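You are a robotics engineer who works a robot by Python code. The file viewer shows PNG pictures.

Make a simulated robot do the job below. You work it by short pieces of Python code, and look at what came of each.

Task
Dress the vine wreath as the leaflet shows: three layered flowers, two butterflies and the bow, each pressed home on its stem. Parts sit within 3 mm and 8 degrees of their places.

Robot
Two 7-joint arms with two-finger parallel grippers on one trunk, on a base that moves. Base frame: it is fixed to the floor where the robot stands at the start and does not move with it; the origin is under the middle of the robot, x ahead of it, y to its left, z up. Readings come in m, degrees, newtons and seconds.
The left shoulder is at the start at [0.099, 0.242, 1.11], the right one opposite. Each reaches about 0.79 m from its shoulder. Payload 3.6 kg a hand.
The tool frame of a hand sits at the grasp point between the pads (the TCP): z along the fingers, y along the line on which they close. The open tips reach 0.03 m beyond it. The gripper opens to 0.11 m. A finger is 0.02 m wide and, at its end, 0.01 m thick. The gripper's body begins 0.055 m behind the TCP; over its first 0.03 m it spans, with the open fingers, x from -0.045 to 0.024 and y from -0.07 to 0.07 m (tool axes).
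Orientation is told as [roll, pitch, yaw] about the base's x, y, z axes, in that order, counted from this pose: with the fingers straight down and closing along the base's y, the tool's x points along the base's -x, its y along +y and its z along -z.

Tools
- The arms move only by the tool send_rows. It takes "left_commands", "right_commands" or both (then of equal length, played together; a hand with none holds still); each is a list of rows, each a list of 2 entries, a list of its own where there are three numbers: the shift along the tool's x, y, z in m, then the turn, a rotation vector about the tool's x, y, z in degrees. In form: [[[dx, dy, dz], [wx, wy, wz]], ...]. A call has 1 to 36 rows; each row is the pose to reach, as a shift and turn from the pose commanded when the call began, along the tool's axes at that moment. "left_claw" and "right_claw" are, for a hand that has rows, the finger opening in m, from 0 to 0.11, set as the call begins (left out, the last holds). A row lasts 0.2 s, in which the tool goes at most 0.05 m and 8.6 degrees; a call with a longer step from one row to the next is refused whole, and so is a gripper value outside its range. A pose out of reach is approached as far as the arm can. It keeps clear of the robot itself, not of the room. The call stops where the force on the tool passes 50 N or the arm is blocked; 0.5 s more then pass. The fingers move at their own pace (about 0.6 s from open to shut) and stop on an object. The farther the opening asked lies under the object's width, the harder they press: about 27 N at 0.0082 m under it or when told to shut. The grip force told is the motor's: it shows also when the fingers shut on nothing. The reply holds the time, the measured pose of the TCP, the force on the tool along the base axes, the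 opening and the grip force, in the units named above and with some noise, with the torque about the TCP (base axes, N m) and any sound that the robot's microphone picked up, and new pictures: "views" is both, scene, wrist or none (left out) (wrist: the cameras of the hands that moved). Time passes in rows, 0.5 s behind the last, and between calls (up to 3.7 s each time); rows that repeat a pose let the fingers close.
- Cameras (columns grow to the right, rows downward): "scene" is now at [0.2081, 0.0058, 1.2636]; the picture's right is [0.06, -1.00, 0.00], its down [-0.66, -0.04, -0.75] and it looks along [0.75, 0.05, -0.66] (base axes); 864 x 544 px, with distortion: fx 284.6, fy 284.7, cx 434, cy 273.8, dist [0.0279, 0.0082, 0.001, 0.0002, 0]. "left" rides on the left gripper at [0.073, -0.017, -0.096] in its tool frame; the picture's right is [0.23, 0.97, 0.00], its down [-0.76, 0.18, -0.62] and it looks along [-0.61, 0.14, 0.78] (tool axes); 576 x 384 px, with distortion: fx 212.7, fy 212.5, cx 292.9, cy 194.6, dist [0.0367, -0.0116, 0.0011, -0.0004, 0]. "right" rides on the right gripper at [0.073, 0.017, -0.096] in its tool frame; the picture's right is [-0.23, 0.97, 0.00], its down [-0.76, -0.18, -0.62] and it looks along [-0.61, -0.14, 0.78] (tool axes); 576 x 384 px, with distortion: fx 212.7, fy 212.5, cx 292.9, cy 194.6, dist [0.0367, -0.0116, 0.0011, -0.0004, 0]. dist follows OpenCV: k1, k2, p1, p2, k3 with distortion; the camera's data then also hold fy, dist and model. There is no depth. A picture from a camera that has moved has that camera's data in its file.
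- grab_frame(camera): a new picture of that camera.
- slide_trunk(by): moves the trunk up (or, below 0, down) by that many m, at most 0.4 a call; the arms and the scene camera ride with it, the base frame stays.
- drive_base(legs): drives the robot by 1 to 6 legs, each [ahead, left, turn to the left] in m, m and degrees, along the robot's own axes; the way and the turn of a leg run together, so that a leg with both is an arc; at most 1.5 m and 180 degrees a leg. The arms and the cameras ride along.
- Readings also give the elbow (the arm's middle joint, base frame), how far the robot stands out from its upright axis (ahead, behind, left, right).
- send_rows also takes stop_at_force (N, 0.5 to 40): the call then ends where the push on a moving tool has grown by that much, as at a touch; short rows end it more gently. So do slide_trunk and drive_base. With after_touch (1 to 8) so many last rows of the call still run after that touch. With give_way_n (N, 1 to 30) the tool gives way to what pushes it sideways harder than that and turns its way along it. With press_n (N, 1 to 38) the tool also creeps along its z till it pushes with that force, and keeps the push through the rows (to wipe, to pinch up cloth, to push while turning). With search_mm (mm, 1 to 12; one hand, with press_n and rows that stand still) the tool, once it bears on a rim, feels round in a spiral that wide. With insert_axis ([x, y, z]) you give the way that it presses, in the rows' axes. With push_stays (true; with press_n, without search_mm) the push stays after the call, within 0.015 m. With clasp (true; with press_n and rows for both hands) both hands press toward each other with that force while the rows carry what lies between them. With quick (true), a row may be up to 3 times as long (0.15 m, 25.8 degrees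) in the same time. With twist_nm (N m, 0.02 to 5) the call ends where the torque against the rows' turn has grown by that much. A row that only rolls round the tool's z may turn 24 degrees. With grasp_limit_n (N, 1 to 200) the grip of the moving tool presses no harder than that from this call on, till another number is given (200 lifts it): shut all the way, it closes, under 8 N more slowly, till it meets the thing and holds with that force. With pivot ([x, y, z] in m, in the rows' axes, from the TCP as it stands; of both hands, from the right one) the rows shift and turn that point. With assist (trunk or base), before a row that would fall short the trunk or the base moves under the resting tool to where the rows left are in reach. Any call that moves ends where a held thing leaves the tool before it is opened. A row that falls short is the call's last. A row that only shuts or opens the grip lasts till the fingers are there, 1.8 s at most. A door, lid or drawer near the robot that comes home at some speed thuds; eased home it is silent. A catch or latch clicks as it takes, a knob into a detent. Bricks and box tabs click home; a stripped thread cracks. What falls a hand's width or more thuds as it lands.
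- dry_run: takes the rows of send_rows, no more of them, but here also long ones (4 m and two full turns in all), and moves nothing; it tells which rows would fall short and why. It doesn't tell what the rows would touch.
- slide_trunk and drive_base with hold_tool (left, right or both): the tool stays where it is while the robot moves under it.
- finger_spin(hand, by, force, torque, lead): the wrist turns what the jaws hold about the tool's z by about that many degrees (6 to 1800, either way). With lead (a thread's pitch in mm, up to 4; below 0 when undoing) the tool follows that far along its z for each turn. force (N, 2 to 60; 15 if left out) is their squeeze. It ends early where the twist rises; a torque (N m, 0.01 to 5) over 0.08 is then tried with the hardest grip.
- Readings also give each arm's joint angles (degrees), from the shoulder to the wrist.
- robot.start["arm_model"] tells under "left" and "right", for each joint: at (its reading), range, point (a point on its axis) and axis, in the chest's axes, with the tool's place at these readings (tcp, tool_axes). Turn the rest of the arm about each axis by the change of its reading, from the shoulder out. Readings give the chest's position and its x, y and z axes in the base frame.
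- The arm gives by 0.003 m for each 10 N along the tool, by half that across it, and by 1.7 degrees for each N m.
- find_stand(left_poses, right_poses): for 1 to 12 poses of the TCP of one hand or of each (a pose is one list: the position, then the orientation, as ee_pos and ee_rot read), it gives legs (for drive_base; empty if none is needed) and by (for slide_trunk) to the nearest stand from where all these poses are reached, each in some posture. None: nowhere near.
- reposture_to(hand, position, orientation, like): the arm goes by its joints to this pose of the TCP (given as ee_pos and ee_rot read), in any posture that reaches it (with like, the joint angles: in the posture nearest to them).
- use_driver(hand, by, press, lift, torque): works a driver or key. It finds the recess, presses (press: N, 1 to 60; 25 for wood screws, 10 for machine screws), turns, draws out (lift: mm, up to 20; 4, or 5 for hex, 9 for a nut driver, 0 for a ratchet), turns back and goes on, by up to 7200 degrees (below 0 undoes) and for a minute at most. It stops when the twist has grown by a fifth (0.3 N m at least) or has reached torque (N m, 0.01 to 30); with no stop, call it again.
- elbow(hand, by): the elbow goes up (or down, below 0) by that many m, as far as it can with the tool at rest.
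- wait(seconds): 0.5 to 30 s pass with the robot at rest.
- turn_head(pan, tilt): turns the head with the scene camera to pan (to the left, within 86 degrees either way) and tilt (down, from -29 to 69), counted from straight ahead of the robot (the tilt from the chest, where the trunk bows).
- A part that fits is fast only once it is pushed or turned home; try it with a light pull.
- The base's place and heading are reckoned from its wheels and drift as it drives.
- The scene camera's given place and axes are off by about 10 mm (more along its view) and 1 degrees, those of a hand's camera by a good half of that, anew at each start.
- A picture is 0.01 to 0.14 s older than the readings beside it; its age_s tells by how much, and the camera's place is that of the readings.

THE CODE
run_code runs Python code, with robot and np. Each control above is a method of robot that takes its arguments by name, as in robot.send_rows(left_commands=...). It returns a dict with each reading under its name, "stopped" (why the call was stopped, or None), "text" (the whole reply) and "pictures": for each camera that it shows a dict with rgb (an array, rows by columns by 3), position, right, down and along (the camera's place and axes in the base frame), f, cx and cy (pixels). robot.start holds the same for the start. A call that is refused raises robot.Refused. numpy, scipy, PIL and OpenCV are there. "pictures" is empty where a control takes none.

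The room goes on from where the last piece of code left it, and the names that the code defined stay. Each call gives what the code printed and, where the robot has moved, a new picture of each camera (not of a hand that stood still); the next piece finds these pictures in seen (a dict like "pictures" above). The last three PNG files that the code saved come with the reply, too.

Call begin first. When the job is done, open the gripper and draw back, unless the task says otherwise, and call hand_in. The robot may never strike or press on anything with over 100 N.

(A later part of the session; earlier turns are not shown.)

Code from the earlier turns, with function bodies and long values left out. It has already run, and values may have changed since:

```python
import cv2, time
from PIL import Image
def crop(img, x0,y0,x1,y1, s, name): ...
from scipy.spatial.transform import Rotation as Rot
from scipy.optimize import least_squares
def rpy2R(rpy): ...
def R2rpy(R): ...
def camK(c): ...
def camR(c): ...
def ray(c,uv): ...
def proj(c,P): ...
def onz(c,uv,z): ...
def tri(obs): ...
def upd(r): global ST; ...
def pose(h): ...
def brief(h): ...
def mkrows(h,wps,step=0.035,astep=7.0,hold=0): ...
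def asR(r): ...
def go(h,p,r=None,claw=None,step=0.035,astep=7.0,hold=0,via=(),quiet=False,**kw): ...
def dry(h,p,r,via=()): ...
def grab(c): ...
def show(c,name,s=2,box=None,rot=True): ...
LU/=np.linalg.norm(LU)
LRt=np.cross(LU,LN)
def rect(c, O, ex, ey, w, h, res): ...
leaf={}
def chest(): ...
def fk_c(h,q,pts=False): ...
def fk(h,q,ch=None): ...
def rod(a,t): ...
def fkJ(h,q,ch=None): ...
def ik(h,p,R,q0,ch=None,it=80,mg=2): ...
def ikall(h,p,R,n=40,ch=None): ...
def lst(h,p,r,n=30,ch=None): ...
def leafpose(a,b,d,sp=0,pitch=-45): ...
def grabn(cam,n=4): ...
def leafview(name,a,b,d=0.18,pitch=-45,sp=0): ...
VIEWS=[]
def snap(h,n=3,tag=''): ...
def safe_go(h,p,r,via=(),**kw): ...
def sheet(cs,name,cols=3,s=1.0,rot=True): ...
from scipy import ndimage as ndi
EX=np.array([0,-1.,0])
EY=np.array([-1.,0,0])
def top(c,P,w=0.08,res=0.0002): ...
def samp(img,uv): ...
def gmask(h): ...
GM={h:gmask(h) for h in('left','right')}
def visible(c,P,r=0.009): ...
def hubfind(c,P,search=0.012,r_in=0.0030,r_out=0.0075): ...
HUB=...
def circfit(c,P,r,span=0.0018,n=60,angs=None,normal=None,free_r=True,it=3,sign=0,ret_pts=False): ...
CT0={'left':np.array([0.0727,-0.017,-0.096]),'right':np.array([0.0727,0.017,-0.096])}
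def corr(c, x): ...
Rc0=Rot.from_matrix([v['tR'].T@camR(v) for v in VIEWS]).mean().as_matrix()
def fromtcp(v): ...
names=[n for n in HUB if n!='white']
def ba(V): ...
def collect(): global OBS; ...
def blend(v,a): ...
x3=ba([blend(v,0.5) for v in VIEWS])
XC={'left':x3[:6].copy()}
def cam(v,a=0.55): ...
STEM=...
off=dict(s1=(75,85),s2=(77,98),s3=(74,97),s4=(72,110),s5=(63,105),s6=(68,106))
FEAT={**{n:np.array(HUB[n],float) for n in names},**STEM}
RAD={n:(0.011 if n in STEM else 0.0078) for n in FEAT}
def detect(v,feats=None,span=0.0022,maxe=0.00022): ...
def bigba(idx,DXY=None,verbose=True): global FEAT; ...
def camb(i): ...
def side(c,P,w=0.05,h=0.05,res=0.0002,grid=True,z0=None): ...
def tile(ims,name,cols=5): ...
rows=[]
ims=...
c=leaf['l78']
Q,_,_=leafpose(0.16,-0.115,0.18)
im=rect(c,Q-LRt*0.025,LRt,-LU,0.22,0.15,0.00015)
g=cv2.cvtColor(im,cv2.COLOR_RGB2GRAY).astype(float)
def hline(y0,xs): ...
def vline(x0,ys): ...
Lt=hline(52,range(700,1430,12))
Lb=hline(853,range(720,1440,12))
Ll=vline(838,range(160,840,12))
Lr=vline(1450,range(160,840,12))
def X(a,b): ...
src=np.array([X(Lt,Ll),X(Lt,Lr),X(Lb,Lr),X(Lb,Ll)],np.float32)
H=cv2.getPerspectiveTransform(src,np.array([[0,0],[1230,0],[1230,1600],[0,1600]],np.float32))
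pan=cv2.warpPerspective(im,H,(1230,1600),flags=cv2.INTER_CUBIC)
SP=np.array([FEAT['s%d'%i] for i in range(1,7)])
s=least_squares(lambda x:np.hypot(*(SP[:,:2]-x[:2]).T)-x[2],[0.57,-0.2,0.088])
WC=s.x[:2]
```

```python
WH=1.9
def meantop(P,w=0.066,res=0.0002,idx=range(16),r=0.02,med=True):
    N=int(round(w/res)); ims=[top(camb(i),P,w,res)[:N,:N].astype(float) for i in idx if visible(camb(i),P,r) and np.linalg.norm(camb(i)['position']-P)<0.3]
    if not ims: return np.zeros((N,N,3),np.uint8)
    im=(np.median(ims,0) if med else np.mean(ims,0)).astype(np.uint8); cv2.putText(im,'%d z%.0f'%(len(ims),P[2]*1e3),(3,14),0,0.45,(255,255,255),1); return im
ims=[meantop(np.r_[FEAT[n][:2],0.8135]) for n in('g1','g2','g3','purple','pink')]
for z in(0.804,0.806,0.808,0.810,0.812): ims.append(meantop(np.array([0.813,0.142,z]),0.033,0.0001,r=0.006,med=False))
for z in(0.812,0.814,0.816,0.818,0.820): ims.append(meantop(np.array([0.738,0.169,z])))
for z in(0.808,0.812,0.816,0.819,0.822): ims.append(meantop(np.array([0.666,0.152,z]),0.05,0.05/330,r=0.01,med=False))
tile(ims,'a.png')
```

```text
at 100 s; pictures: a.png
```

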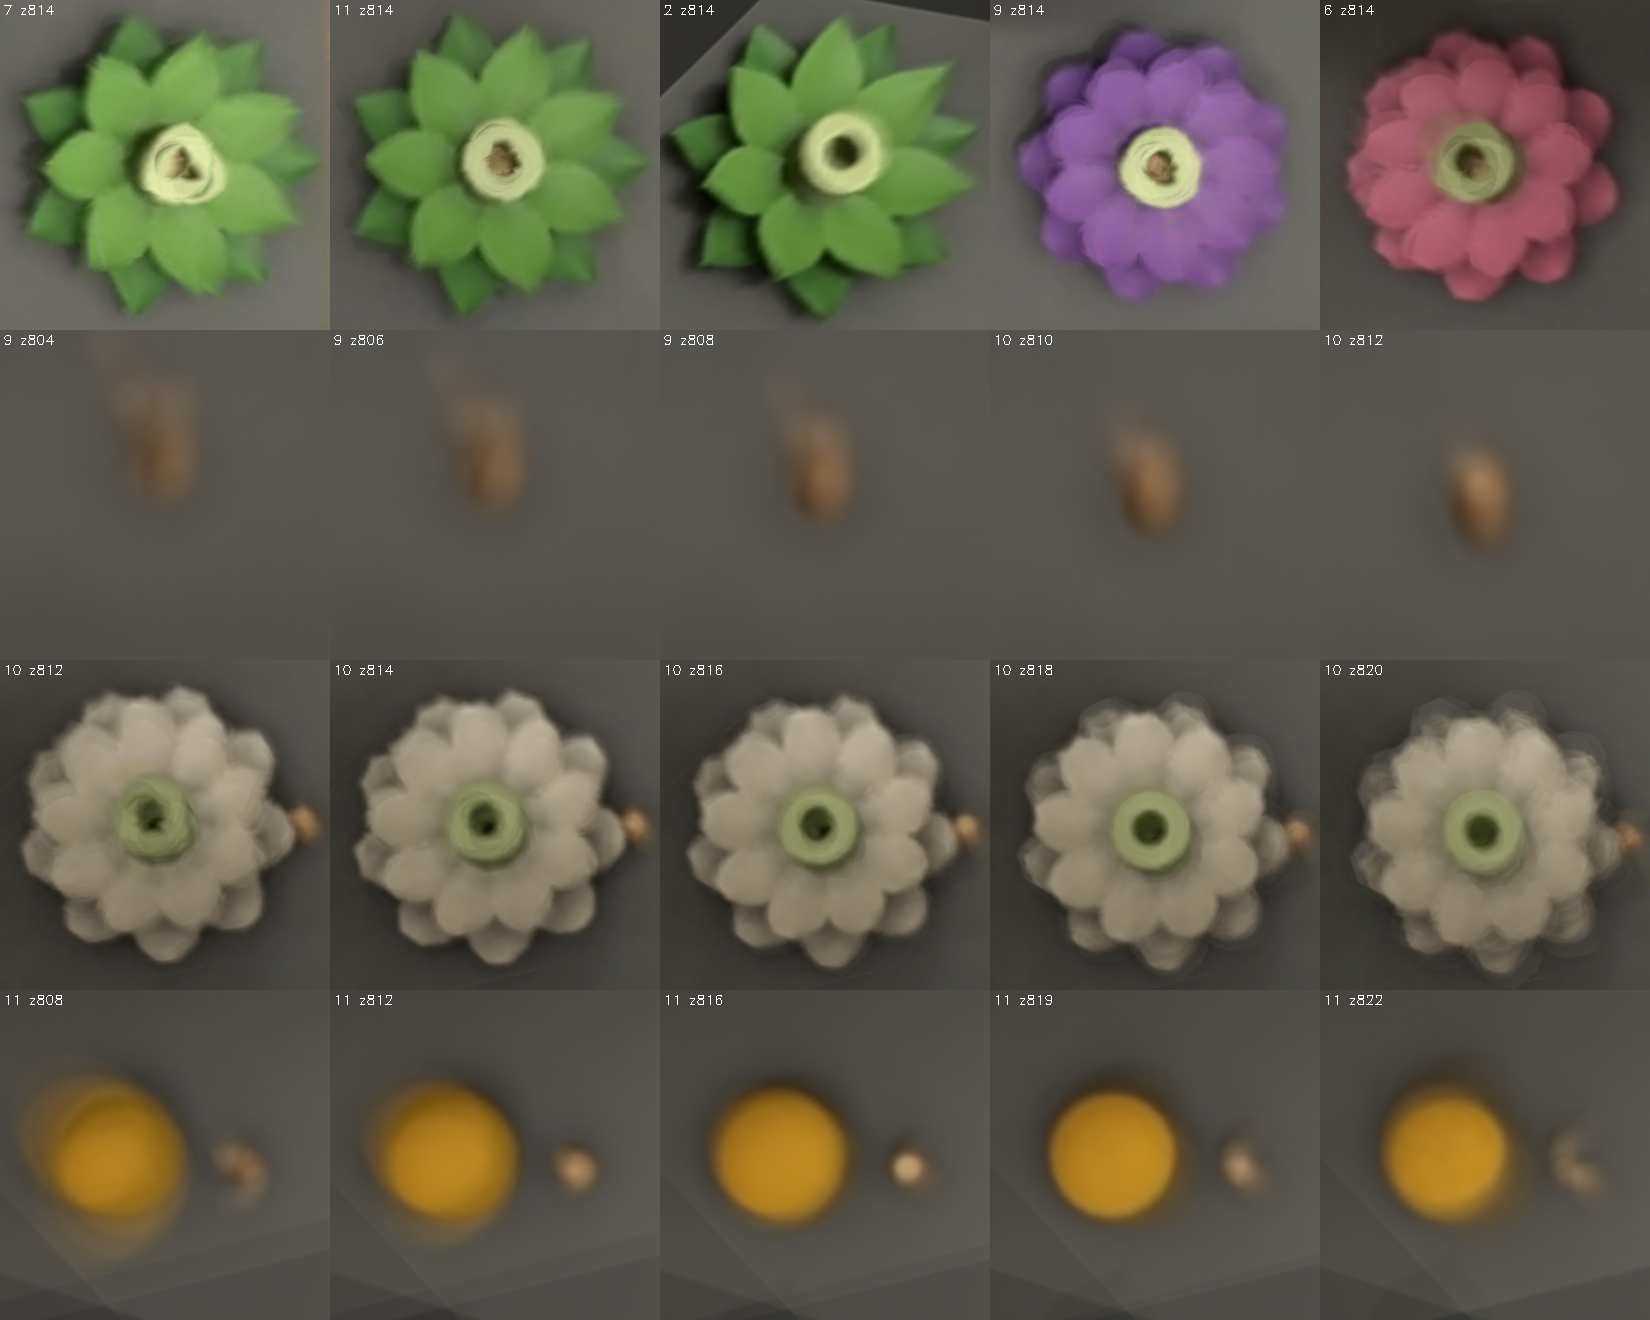

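```python
def rel(h,d=(0,0,0),rv=(0,0,0),n=1,hold=0,claw=None,quiet=False,**kw):
    # shift d and turn rv (deg) in base axes, from the commanded pose
    R=pose(h)[1]; d=R.T@np.array(d,float); rv=R.T@np.array(rv,float)
    rows=[[list(map(float,d*(i/n))),list(map(float,rv*(i/n)))] for i in range(1,n+1)]; rows+=[rows[-1]]*hold
    a={h+'_commands':rows}
    if claw is not None:a[h+'_claw']=claw
    res=upd(robot.send_rows(**a,**kw))
    if not quiet or res['stopped']: brief(h)
    for line in res['text'].split('\n'):
        if 'sound' in line or 'heard' in line: print('  >>',line)
    return res
safe_go('left',[0.775,0.122,0.90],[0,0,-30],via=[([0.62,-0.12,0.97],[0,0,-60]),([0.775,0.122,0.96],[0,0,-30])],claw=0.002,hold=1)
go('left',[0.775,0.122,0.852],[0,0,-30],step=0.02,hold=1)
r=rel('left',[0,0,-0.02],n=20,stop_at_force=3); print(r['text'])
r=upd(robot.wait(seconds=1)); brief('left'); vt=snap('left',1); print(vt['position']-vt['tR']@np.array([0.07233,-0.01717,-0.09567]))
rel('left',[0,0,0.01],n=1,hold=1)
```

```text
left p [0.7755 0.1248 0.8996] r [0.1, 0.0, -30.2] F [0.1, -1.1, 0.7] M [0.01, 0.03, -0.02] w 0.0 g 14.4 stop None
left p [0.7744 0.121  0.8529] r [0.1, -0.3, -29.8] F [0.6, -0.3, -0.1] M [-0.02, 0.0, -0.01] w 0.0 g 14.1 stop None
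left p [0.7745 0.1203 0.8389] r [0.1, -0.3, -29.8] F [-1.2, 0.4, 2.1] M [0.01, 0.05, -0.04] w 0.0 g 14.2 stop stopped in row 16 (left hand): the force on the tool changed by as much as was asked; the commanded pose now lies on the row's line, as far along as the tool got
clock: 108.0
left_ee_pos: [0.7745, 0.1203, 0.8389]
left_ee_rot: [0.1, -0.3, -29.8]
left_contact_force: [-1.2, 0.4, 2.1]
left_moment: [0.01, 0.05, -0.04]
left_grip_width: 0.0
left_finger_force: 14.2
left_joint angles: [98.8, 70.5, -103.0, 97.3, 112.4, -88.0, 51.3]
left_elbow: [0.592, 0.33, 1.1082]
right_ee_pos: [0.55, -0.5006, 1.05]
right_ee_rot: [0.0, -30.4, -0.4]
right_contact_force: [0.0, 0.3, 0.5]
right_moment: [-0.04, 0.0, 0.02]
right_grip_width: 0.11
right_finger_force: 0.0
right_joint angles: [140.9, 49.8, -124.4, 106.4, -96.9, 61.9, -171.8]
right_elbow: [0.1745, -0.568, 1.2496]
left joints allow a turn about the tool's z of: [220.0, -120.0]
trunk travel left (down, up): [-0.24, 0.523]
robot x, y, heading: [0.1478, -0.0299, -28.0]
stands out: [0.626, 0.312, 0.592, 0.542]
chest position: [0.2128, -0.0645, 1.1251]
chest axes: [[0.8655, -0.4563, -0.2069], [0.4664, 0.8846, 0.0], [0.183, -0.0965, 0.9784]]
head pan, tilt: [0.1, 45.0]
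stopped in row 16 (left hand): the force on the tool changed by as much as was asked; the commanded pose now lies on the row's line, as far along as the tool got
left p [0.7745 0.1202 0.8389] r [0.1, -0.3, -29.8] F [-1.2, 0.8, 2.0] M [0.02, 0.02, -0.01] w 0.0 g 14.3 stop None
[0.7752 0.1202 0.8393]
left p [0.7755 0.1199 0.8488] r [0.1, -0.5, -29.6] F [0.6, 0.1, -0.7] M [0.02, 0.03, -0.01] w 0.0 g 14.5 stop None
at 110 s; pictures: scene, left
```

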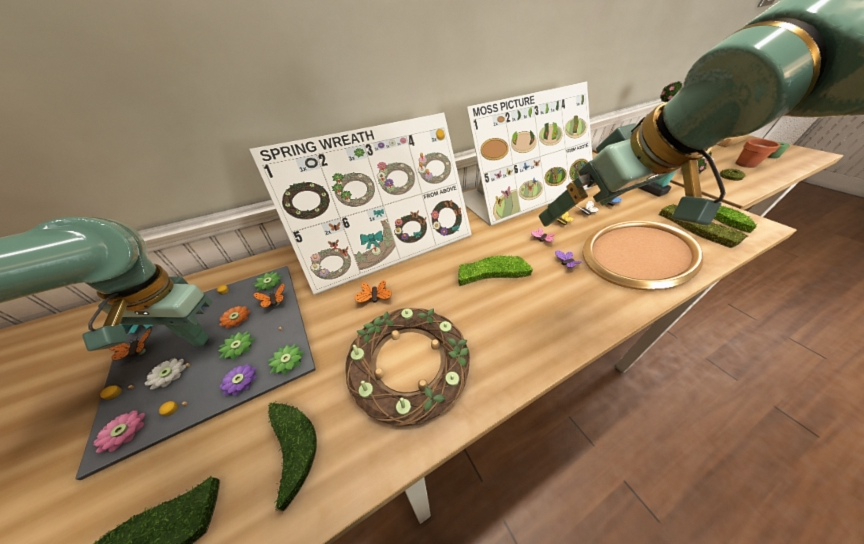

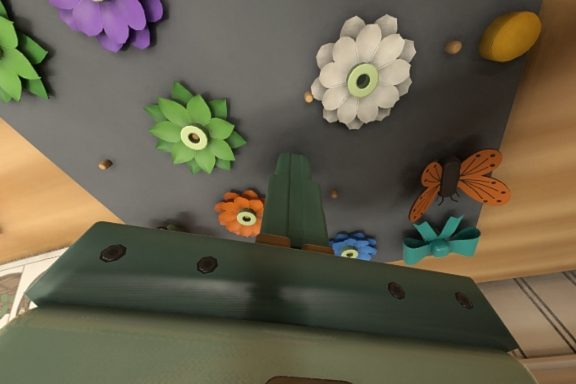

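```python
CTb=0.45*np.array([0.07233,-0.01717,-0.09567])+0.55*CT0['left']
def handeye():
    x=XC['left']; return CTb+Rc0@x[:3], Rc0@Rot.from_rotvec(x[3:]).as_matrix()
def tcp_of(c):
    t,Rc=handeye(); R=camR(c)@Rc.T; return c['position']-R@t,R
def fingermask(w):
    m=np.zeros((384,576),np.uint8)
    cv2.fillPoly(m,[np.array([(0,280),(90,218),(475,262),(525,345),(576,384),(0,384)],np.int32)],1)
    t,Rc=handeye(); c=dict(VIEWS[0]); c['position']=t; c['right'],c['down'],c['along']=Rc.T
    for s in(1,-1):
        pts=[[x,s*(w/2+y),z] for x in(-0.012,0.012) for (y,z) in[(-0.001,0.031),(0.010,0.031),(0.018,0.0),(0.024,-0.05),(-0.001,-0.05)]]
        cv2.fillConvexPoly(m,cv2.convexHull(proj(c,np.array(pts)).astype(np.int32)),1)
    return m>0
_FM={}
def visible(c,P,r=0.009):
    a=np.linspace(0,2*np.pi,12,endpoint=False); Q=np.array(P)+r*np.c_[np.cos(a),np.sin(a),0*a]
    if ((Q-c['position'])@c['along']).min()<0.03: return False
    uv=proj(c,Q)
    if (uv<2).any() or (uv[:,0]>573).any() or (uv[:,1]>381).any(): return False
    if c['hand']=='left':
        k=round(c['w'],3)
        if k not in _FM: _FM[k]=fingermask(k)
        M=_FM[k]
    else: M=GM['right']
    if 'extra' in c: M=M|c['extra']
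    return not M[uv[:,1].astype(int),uv[:,0].astype(int)].any()
def loc(v,feats=None,verbose=True):
    c0=cam(v); c=c0; dx=np.zeros(6)
    for it in range(2):
        det=detect(c,feats)
        if not det: break
        P=np.array([FEAT[n] for n in det]); U=np.array([o[0] for o in det.values()])
        f=lambda x: np.r_[((proj(corr(c0,x),P)-U)/0.1).ravel(),x/np.array([4.5e-4]*3+[np.radians(0.06)]*3)]
        s=least_squares(f,dx,x_scale=1e-3,loss='soft_l1',f_scale=2); dx=s.x; c=corr(c0,dx)
    p,R=tcp_of(c); c['p']=p; c['R']=R; c['det']=det
    if verbose: print('loc',p,np.round(R2rpy(R),2),{n:np.round(proj(c,FEAT[n])-det[n][0],1).tolist() for n in det},'shift mm',np.round(dx[:3]*1e3,2))
    return c
def look(feats=None,verbose=True):
    v=snap('left',1); c=loc(v,feats,verbose); return c
c=look()
im=c['rgb'].copy(); im[fingermask(c['w'])]//=2
for P in ([0.01,0,0.03],[-0.01,0,0.03],[0.01,0.005,0.03],[0.01,-0.005,0.03],[0.01,0,0]):
    u=proj(c,c['p']+c['R']@np.array(P)); print(P,u); im[int(round(u[1])),int(round(u[0]))]=(255,0,0)
show(im,'a.png',8,box=(230,130,350,260))
Wt=[]
for i in range(16):
    v=camb(i)
    if visible(v,[0.738,0.169,0.818]): Q,r,e=circfit(v,[0.738,0.169,0.8181],0.0078); Wt.append(Q) if e<0.00015 else None
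FEAT['white']=np.median(Wt,0); RAD['white']=0.0078; print('white',FEAT['white'],np.std(Wt,0))
def phase(cs,P,k,r0,r1,z):
    a=np.linspace(0,2*np.pi,360,endpoint=False); out=[]
    for v in cs:
        if not visible(v,np.r_[P[:2],z],r1) or np.linalg.norm(v['position']-P)>0.26: continue
        rr=np.linspace(r0,r1,5); Q=np.r_[P[:2],z]+rr[:,None,None]*np.c_[np.cos(a),np.sin(a),0*a][None]
        s=samp(v['rgb'],proj(v,Q.reshape(-1,3)).reshape(5,360,2)).mean(0)
        s=np.linalg.norm(s-np.array([85,82,78]),axis=1) if k==9 else s[:,1]-s[:,2]
        out.append((s*np.exp(1j*k*a)).sum())
    return (np.degrees(np.angle(np.array(out)*np.exp(1j*k*np.pi/2)))/k)
cs=[camb(i) for i in range(25)]+[c]
for n in('g1','g2','g3'): print(n,np.round(phase(cs,FEAT[n],7,0.027,0.029,0.8135),1))
for n in('purple','pink','white'): print(n,np.round(phase(cs,FEAT[n],9,0.0245,0.0265,0.8145),1))
```

```text
loc [0.7749 0.1202 0.8491] [  0.09  -0.46 -29.65] {'g2': [-0.0, -0.0]} shift mm [-0.72 -0.97 -0.5 ]
[0.01, 0, 0.03] [295.4117 152.3432]
[-0.01, 0, 0.03] [288.9102 177.3782]
[0.01, 0.005, 0.03] [302.8846 153.9278]
[0.01, -0.005, 0.03] [287.8667 150.74  ]
[0.01, 0, 0] [295.3483 178.2888]
white [0.7374 0.1699 0.8181] [0.0001 0.0002 0.    ]
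g1 [1.3 1.3 1.6 1.4]
g2 [1.6 1.5 1.5 1.2 1.4 1.4 1.5 1.5 1.4 1.6]
g3 []
purple [18.7 19.1 19.5 18.  18.6 18.5 18.7 18.7]
pink [-15.5 -15.8   4.1]
white [-4.1 14.6 15.5 12.7 -4.3 14.5 -4.8 -5.3]
at 110 s; pictures: a.png
```

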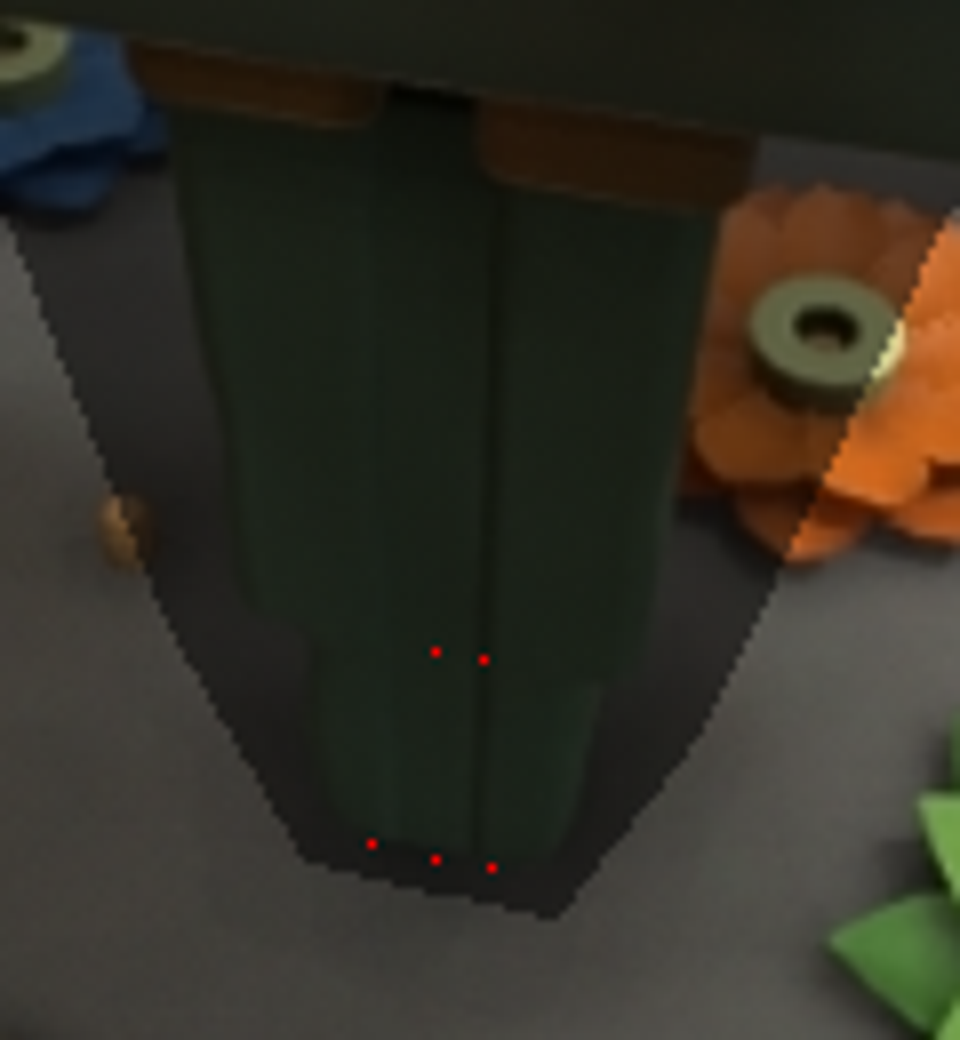

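```python
ZPL=0.8391
def servo(p,r,feats=None,tol=0.0003,it=4,verbose=True,rtol=0.35):
    R=asR(r); p=np.array(p,float)
    for k in range(it+1):
        c=look(feats,verbose=False); e=p-c['p']; er=Rot.from_matrix(R@c['R'].T).as_rotvec(degrees=True)
        if verbose: print(' err mm',np.round(e*1e3,2),'deg',np.round(er,2),list(c['det']))
        if (np.linalg.norm(e[:2])<tol and abs(e[2])<1.5*tol and np.linalg.norm(er)<rtol) or k==it: return c
        assert np.linalg.norm(e)<0.008
        rel('left',e,er,n=1,hold=2,quiet=True)
P=FEAT['g1']; yaw=-37.2
go('left',[0.775,0.122,0.90],[0,0,-30])
safe_go('left',[P[0],P[1],0.875],[0,0,yaw],via=[([P[0],P[1],0.90],[0,0,yaw])],claw=0.072,hold=2)
c=servo([P[0],P[1],0.875],[0,0,yaw])
rel('left',[0,0,0.845-0.875],n=6,hold=2,stop_at_force=4)
c=servo([P[0],P[1],ZPL+0.0015],[0,0,yaw])
show(c,'a.png',5,box=(140,60,450,270))
```

```text
left p [0.7751 0.1219 0.9011] r [-0.5, 0.1, -30.2] F [0.6, 0.3, -0.6] M [-0.04, 0.0, -0.02] w 0.0 g 14.0 stop None
left p [ 0.6679 -0.0087  0.8721] r [0.1, 0.1, -37.1] F [0.3, 0.8, 0.0] M [-0.01, 0.0, 0.02] w 0.0719 g 0.0 stop None
 err mm [-0.33 -0.71  2.41] deg [-0.21 -0.11 -0.03] ['g1', 'purple', 'g2', 's1']
 err mm [-0.55  0.36 -0.07] deg [-0.26 -0.12 -0.04] ['g1', 'purple', 'g2', 's1', 'white']
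 err mm [ 0.37  0.22 -0.66] deg [-0.01  0.36 -0.01] ['g1', 'purple', 'g2', 's1', 'white']
 err mm [-0.64  0.16  0.05] deg [ 0.25 -0.43 -0.02] ['g1', 'purple', 'g2', 's1']
 err mm [ 0.31 -0.   -0.22] deg [-0.05  0.21 -0.02] ['g1', 'purple', 'g2', 's1', 'white']
left p [ 0.6666 -0.0076  0.8448] r [0.0, -0.2, -37.2] F [0.2, -0.8, -0.3] M [0.0, 0.02, -0.01] w 0.0719 g 0.1 stop None
 err mm [ 0.8  -0.62 -4.27] deg [0.05 0.19 0.  ] ['g1', 'purple', 'g2', 's1']
 err mm [ 0.24 -0.33  0.7 ] deg [ 0.04  0.19 -0.01] ['g1', 'purple', 'g2', 's1']
 err mm [-0.01  0.49 -0.95] deg [-0.21 -0.25 -0.02] ['g1', 'purple', 'g2', 's1']
 err mm [0.62 0.15 0.21] deg [0.   0.12 0.  ] ['g1', 'purple', 'g2', 's1']
 err mm [-0.73 -0.39  0.34] deg [-0.02  0.14 -0.02] ['g1', 'purple', 'g2', 's1']
at 120 s; pictures: scene, left, a.png
```

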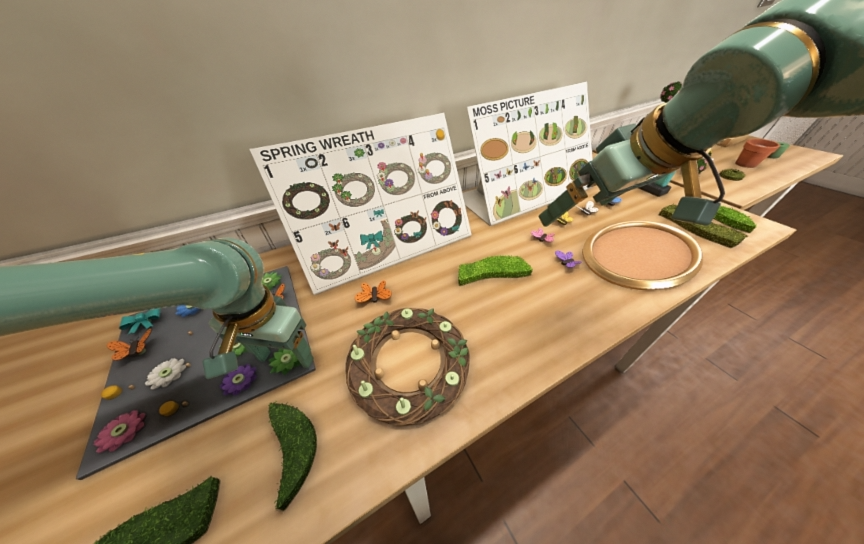

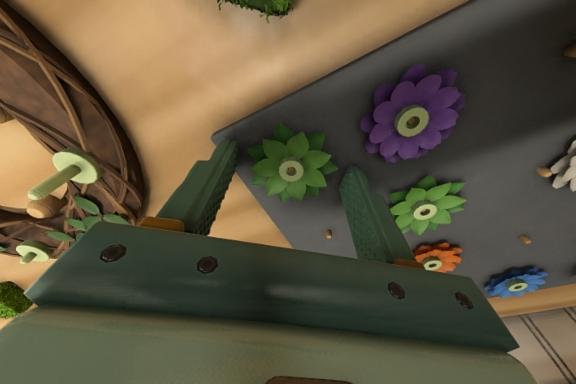

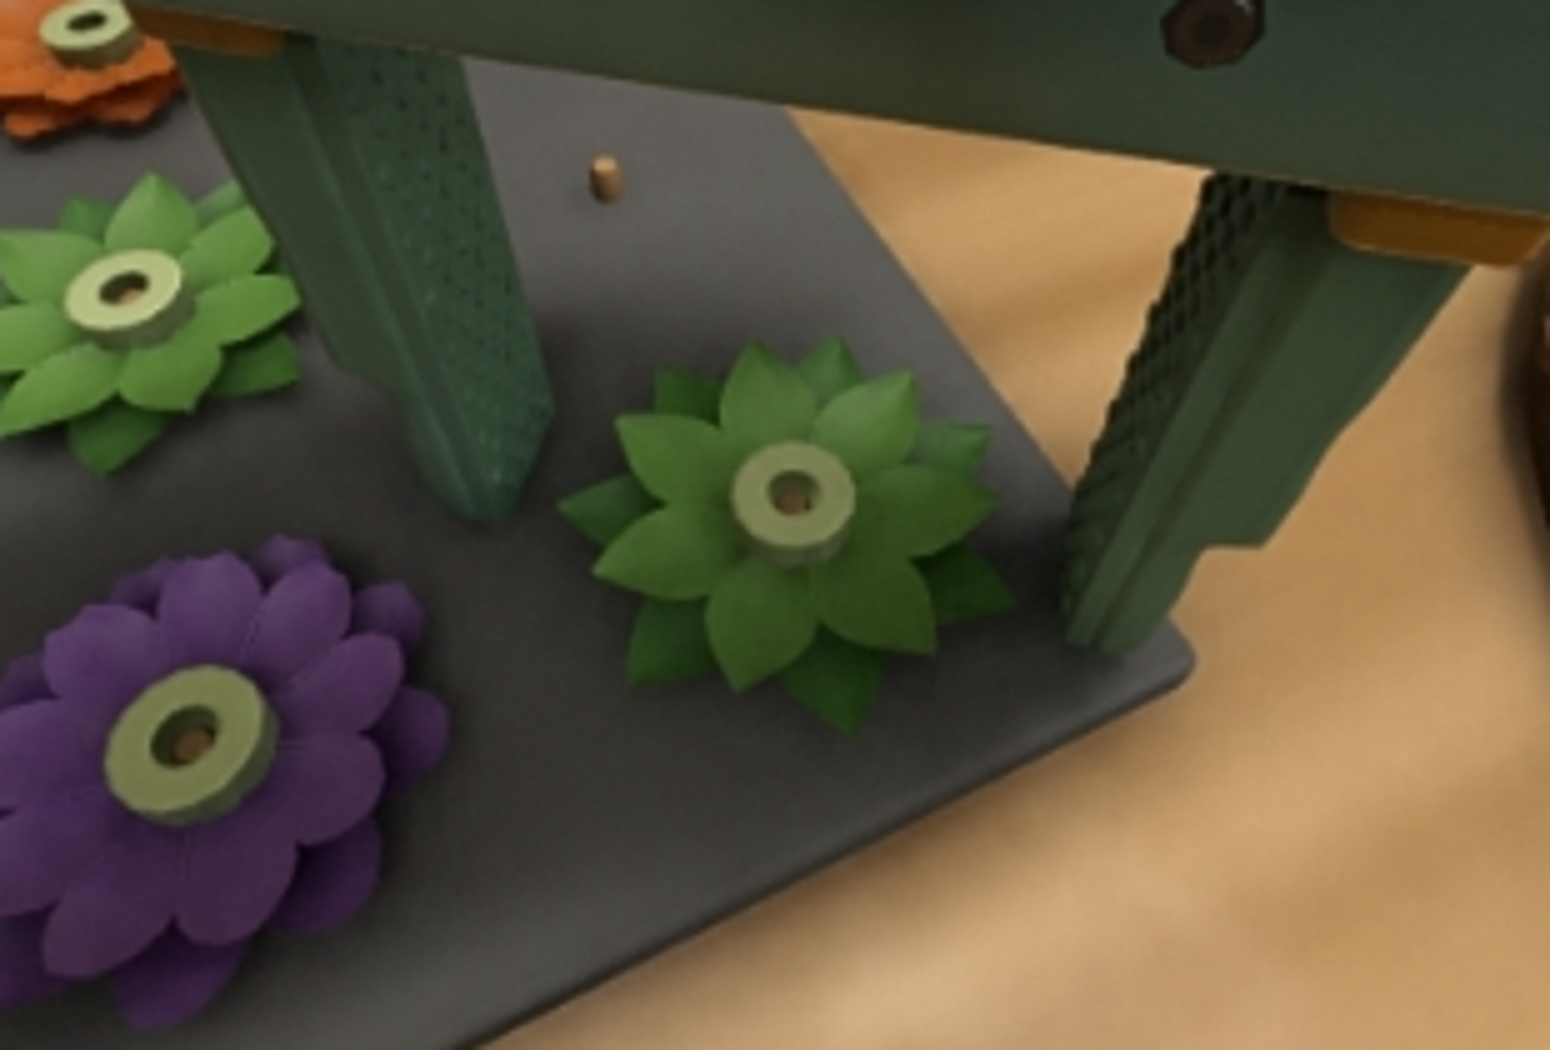

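```python
r=rel('left',[0,0,0],n=1,hold=5,claw=0.0,grasp_limit_n=7)
c=look(); show(c,'a.png',5,box=(140,60,450,270))
```

```text
left p [ 0.6677 -0.0081  0.8412] r [0.1, 0.0, -37.2] F [0.4, 1.1, 1.5] M [0.0, 0.04, 0.01] w 0.0549 g 7.5 stop None
loc [ 0.6677 -0.0082  0.8406] [  0.12   0.08 -37.13] {'g1': [-0.4, -0.9], 'purple': [0.2, 0.1], 'g2': [-0.1, 0.0], 's1': [0.1, 0.1]} shift mm [ 0.04 -0.14  0.62]
at 123 s; pictures: scene, left, a.png
```

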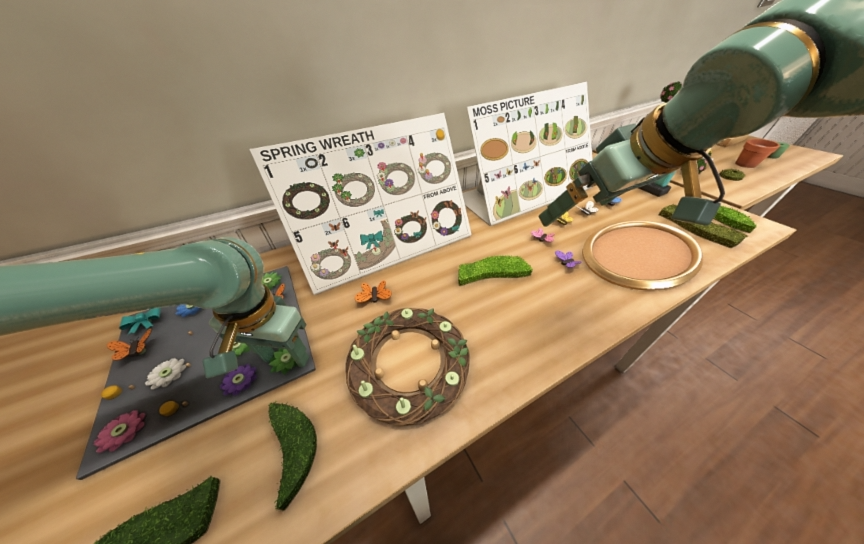

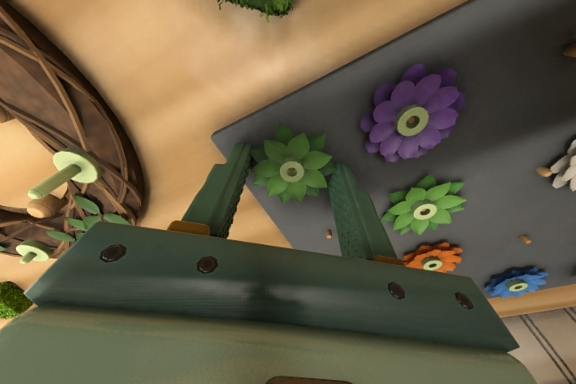

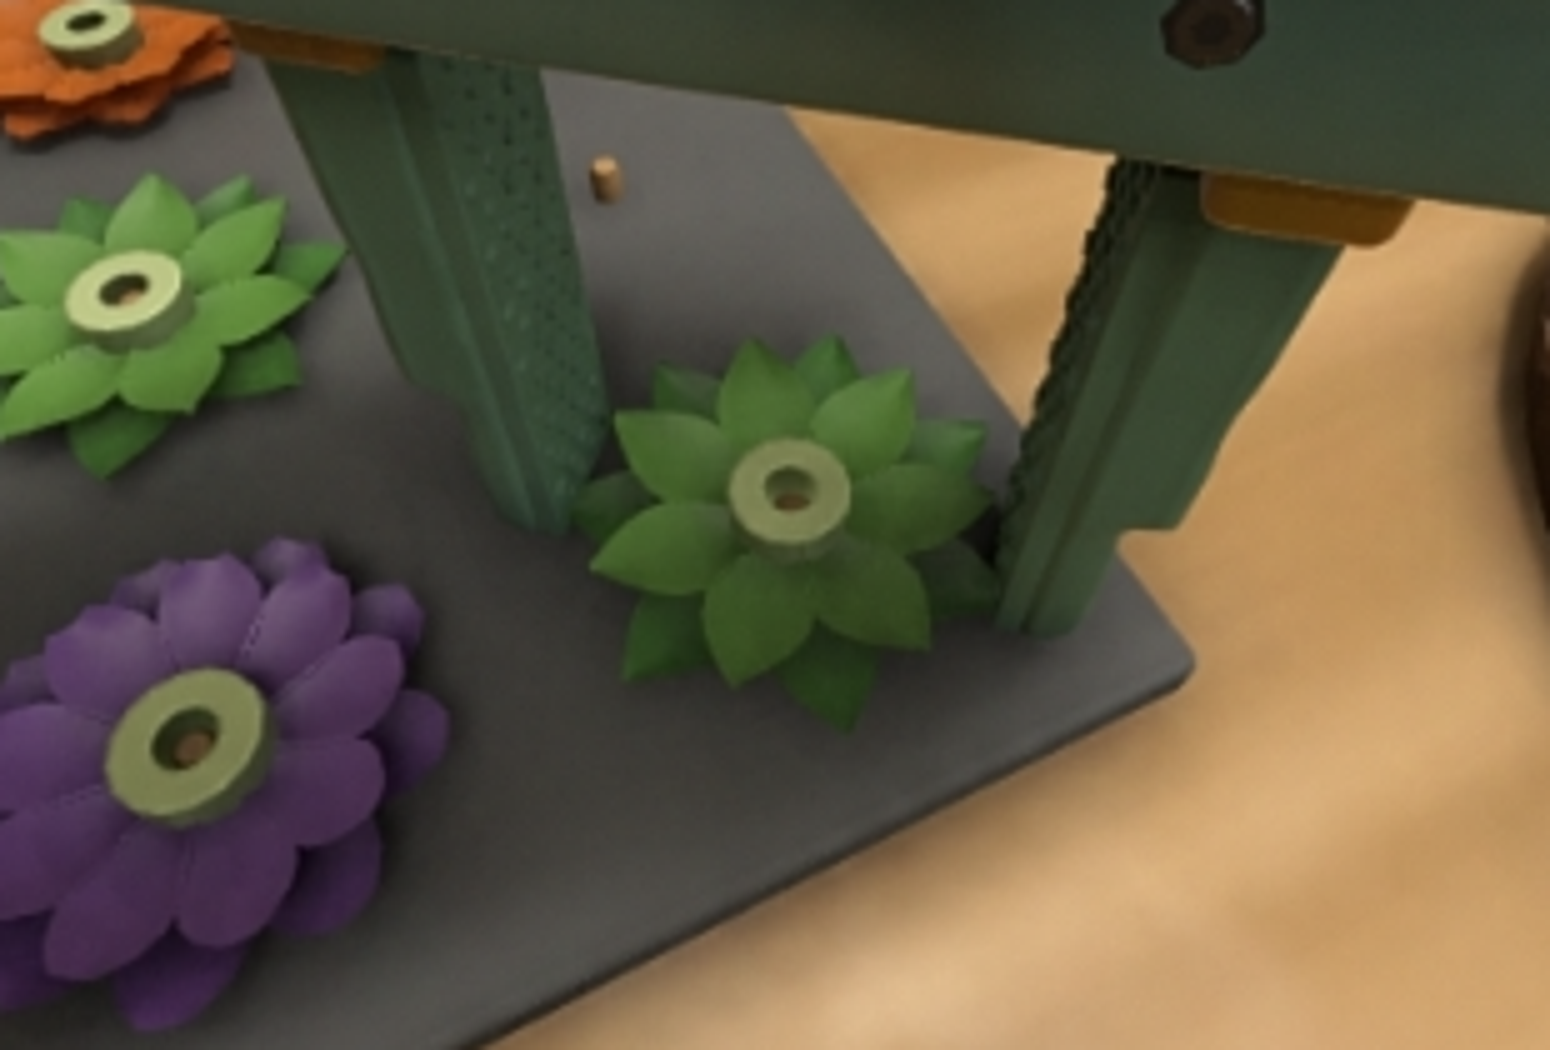

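```python
r=rel('left',[0,0,0],n=1,hold=2,claw=0.0,grasp_limit_n=16)
r=rel('left',[0,0,0.014],n=7,hold=1,stop_at_force=8)
c1=look([n for n in FEAT if n!='g1'])
r=rel('left',[0,0,0.04],n=3,hold=1)
c=look([n for n in FEAT if n!='g1']); 
def toolcam(c):
    t,Rc=handeye(); d=dict(c); F=np.diag([-1.,1,-1]); d['position']=F@t; d['right'],d['down'],d['along']=(F@Rc).T; return d   # "hand frame": like the base at yaw 0, origin TCP
def held(c,P=(0,0,-0.0225),r=0.0078,span=0.003):
    d=toolcam(c); return circfit(d,P,r,span=span,sign=-1,it=4)
print(held(c1),held(c))
tile([c1['rgb'][270:60:-1,450:140:-1].repeat(1,0),c['rgb'][270:60:-1,450:140:-1]],'a.png',2); Image.open('a.png').resize((1860,630),Image.BICUBIC).save('a.png')
```

```text
left p [ 0.6673 -0.0079  0.8412] r [0.1, 0.0, -37.1] F [0.4, -0.8, 1.0] M [-0.02, -0.01, 0.0] w 0.0549 g 15.2 stop None
left p [ 0.6676 -0.0078  0.8559] r [0.1, 0.1, -37.1] F [0.0, -0.3, -0.5] M [0.02, -0.05, 0.0] w 0.0549 g 15.7 stop None
loc [ 0.668  -0.0083  0.855 ] [  0.04   0.12 -37.16] {'purple': [0.0, -0.0], 'g2': [-0.1, 0.0], 's1': [0.0, -0.0]} shift mm [-0.13 -0.32  0.4 ]
left p [ 0.6672 -0.0078  0.895 ] r [0.1, 0.1, -37.2] F [-0.5, -0.3, -0.4] M [0.02, 0.0, 0.03] w 0.0549 g 14.9 stop None
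loc [ 0.668  -0.0082  0.8955] [  0.08   0.25 -37.18] {'purple': [-0.1, -0.1], 'g2': [0.0, -0.0], 'orange': [-0.1, 0.0], 's1': [0.2, -0.0], 's2': [-0.2, -0.1], 's6': [0.3, 0.2], 'white': [0.0, 0.2]} shift mm [-0.33  0.65  0.11]
(array([ 0.0003, -0.0002, -0.0225]), np.float64(0.00789259494873517), np.float64(9.320420375216841e-05)) (array([ 0.0002, -0.0002, -0.0225]), np.float64(0.00790563618614904), np.float64(8.968111165584231e-05))
at 126 s; pictures: scene, left, a.png
```

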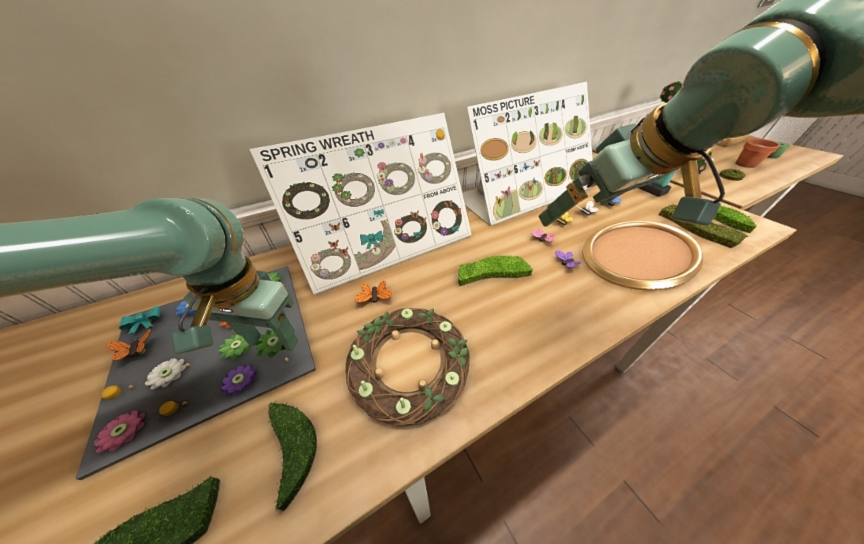

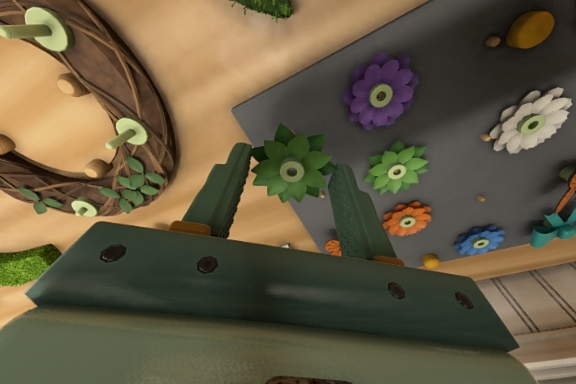

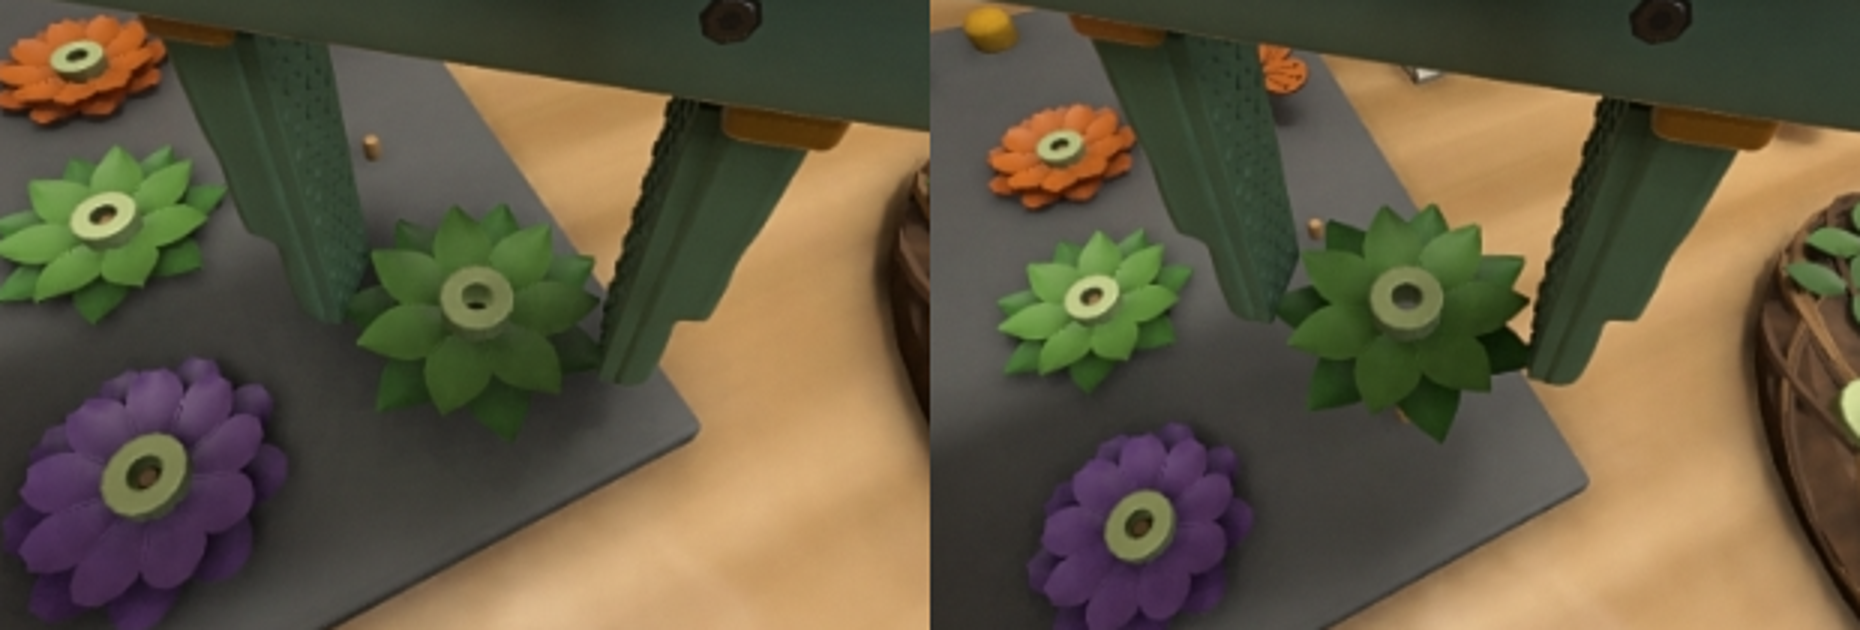

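```python
EXTRA=None
def setheld(P,r):
    global EXTRA
    if P is None: EXTRA=None; return
    d=toolcam(VIEWS[0]); a=np.linspace(0,2*np.pi,24); m=np.zeros((384,576),np.uint8)
    pts=np.vstack([np.array(P)+np.c_[r*np.cos(a),r*np.sin(a),0*a+dz] for dz in(0,-0.008)])
    cv2.fillConvexPoly(m,cv2.convexHull(proj(d,pts).astype(np.int32)),1); EXTRA=m>0
def look(feats=None,verbose=True):
    v=snap('left',1)
    if EXTRA is not None: v['extra']=EXTRA
    return loc(v,feats,verbose)
def Rz(a): return Rot.from_euler('z',a,degrees=True).as_matrix()
del FEAT['g1']
HP=held(c)[0]; setheld(HP,0.03)
yaw=-36.7; T=FEAT['s1']-Rz(yaw)@np.r_[HP[:2],0]
go('left',[0.667,-0.008,0.92],[0,0,yaw])
safe_go('left',[T[0],T[1],0.895],[0,0,yaw],via=[([T[0],T[1],0.92],[0,0,yaw])],hold=2,step=0.025)
c=servo([T[0],T[1],0.890],[0,0,yaw],tol=0.0005)
print(held(c))
show(c,'a.png',5,box=(140,60,450,270))
```

```text
left p [ 0.667  -0.0078  0.9212] r [0.0, -0.1, -36.8] F [0.1, -0.2, 0.2] M [0.0, 0.0, -0.04] w 0.0549 g 15.6 stop None
left p [ 0.6096 -0.1218  0.8938] r [0.0, 0.0, -36.6] F [0.0, -0.2, 0.1] M [0.0, 0.0, 0.0] w 0.0549 g 15.1 stop None
 err mm [-0.51  0.6  -3.37] deg [ 0.02 -0.   -0.04] ['purple', 'g2', 's2', 's4', 's5']
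 err mm [0.08 0.29 0.27] deg [ 0.03 -0.03 -0.04] ['purple', 'g2', 's2', 's4', 's5']
(array([ 0.0003, -0.0002, -0.0225]), np.float64(0.007952147024311101), np.float64(9.58331072095037e-05))
at 130 s; pictures: scene, left, a.png
```

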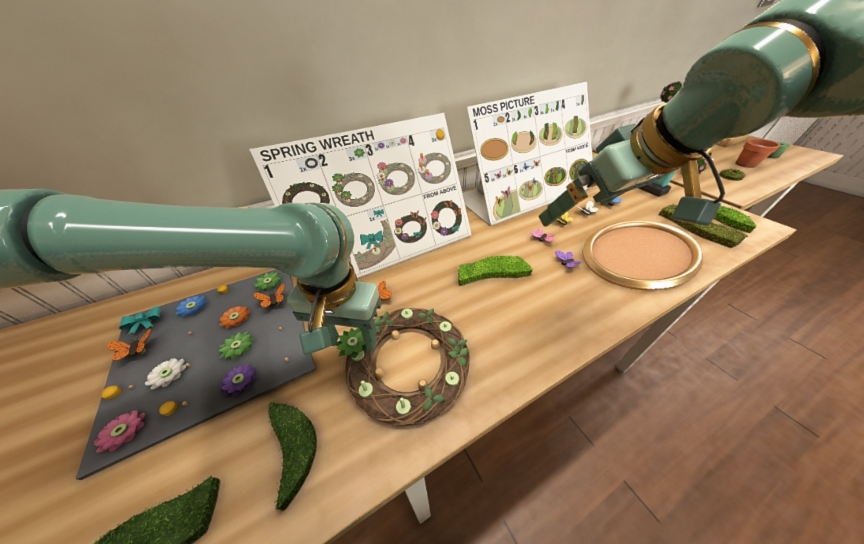

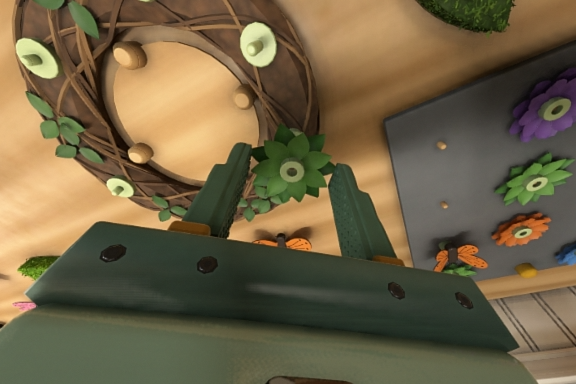

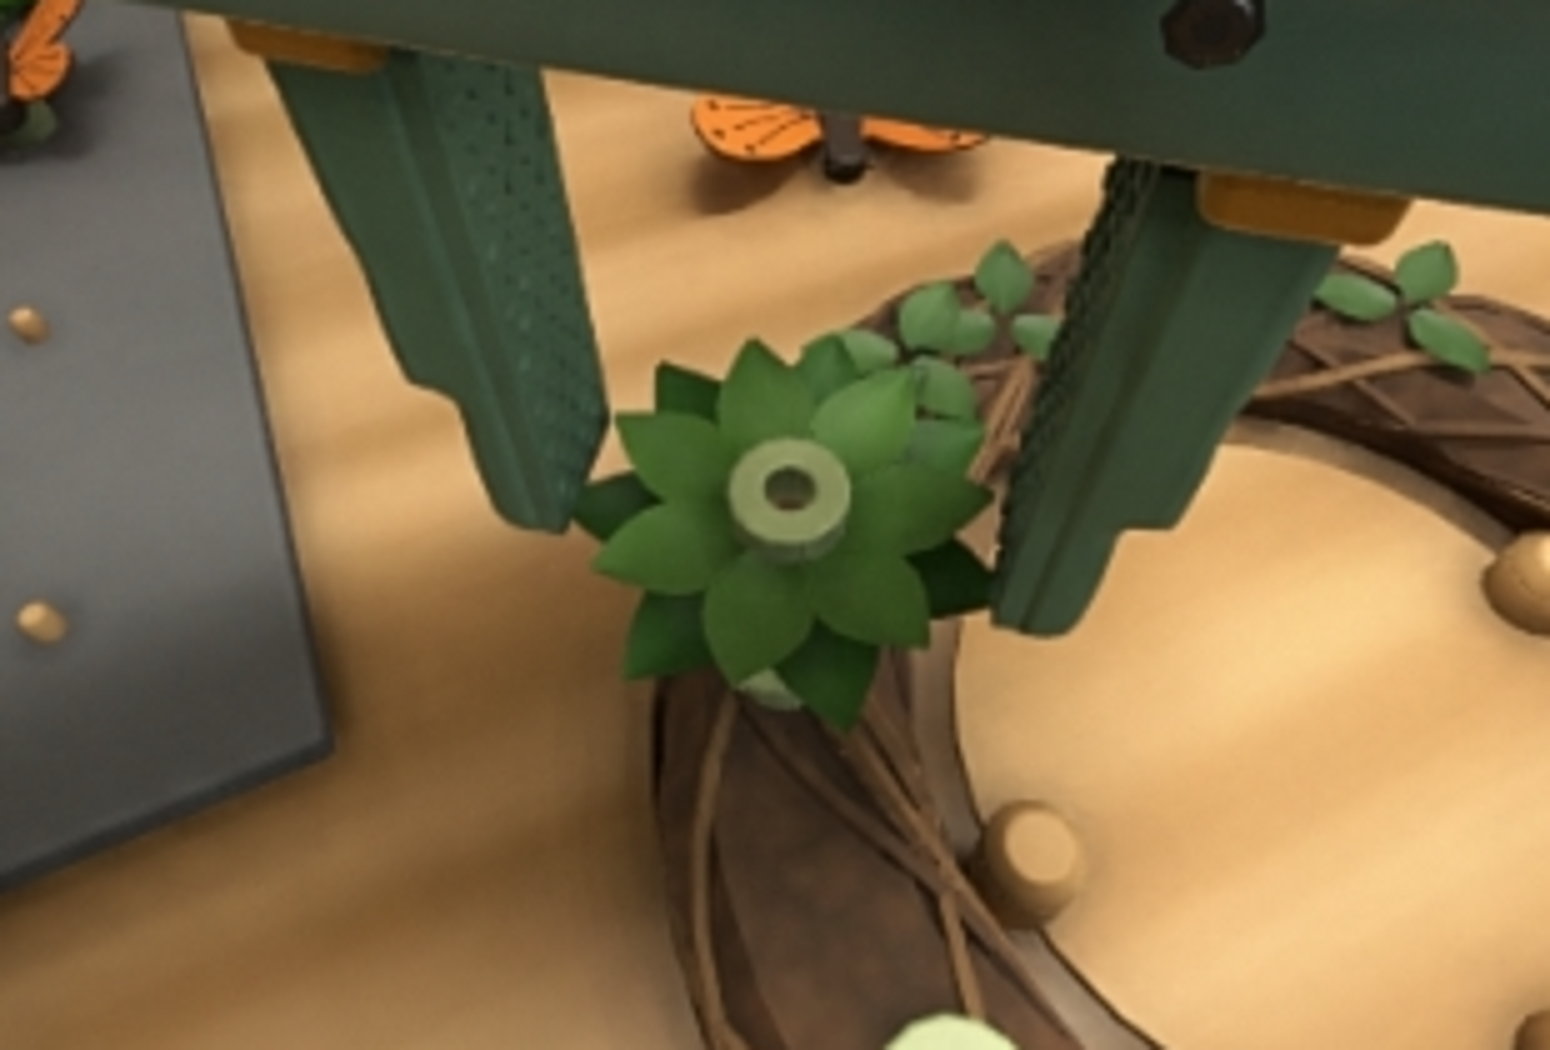

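```python
def zoom(c,name='a.png'): show(c,name,4,box=(170,80,420,260))
r=rel('left',[0,0,-0.015],n=12,hold=2,stop_at_force=4)
c=look(); print(held(c), 'err',np.round((T-c['p'])[:2]*1e3,2)); zoom(c)
```

```text
left p [ 0.6105 -0.1207  0.8743] r [0.0, 0.0, -36.6] F [0.0, 0.2, 0.0] M [-0.03, 0.01, -0.02] w 0.0549 g 15.5 stop None
loc [ 0.6089 -0.1212  0.8745] [ -0.02  -0.01 -36.65] {'g2': [0.0, -0.0], 's2': [0.0, 0.1], 's5': [-0.1, -0.1]} shift mm [-0.4  -0.67 -0.5 ]
(array([ 0.0003, -0.0002, -0.0225]), np.float64(0.007939678449312433), np.float64(8.578858999797116e-05)) err [ 0.2  -0.03]
at 133 s; pictures: scene, left, a.png
```

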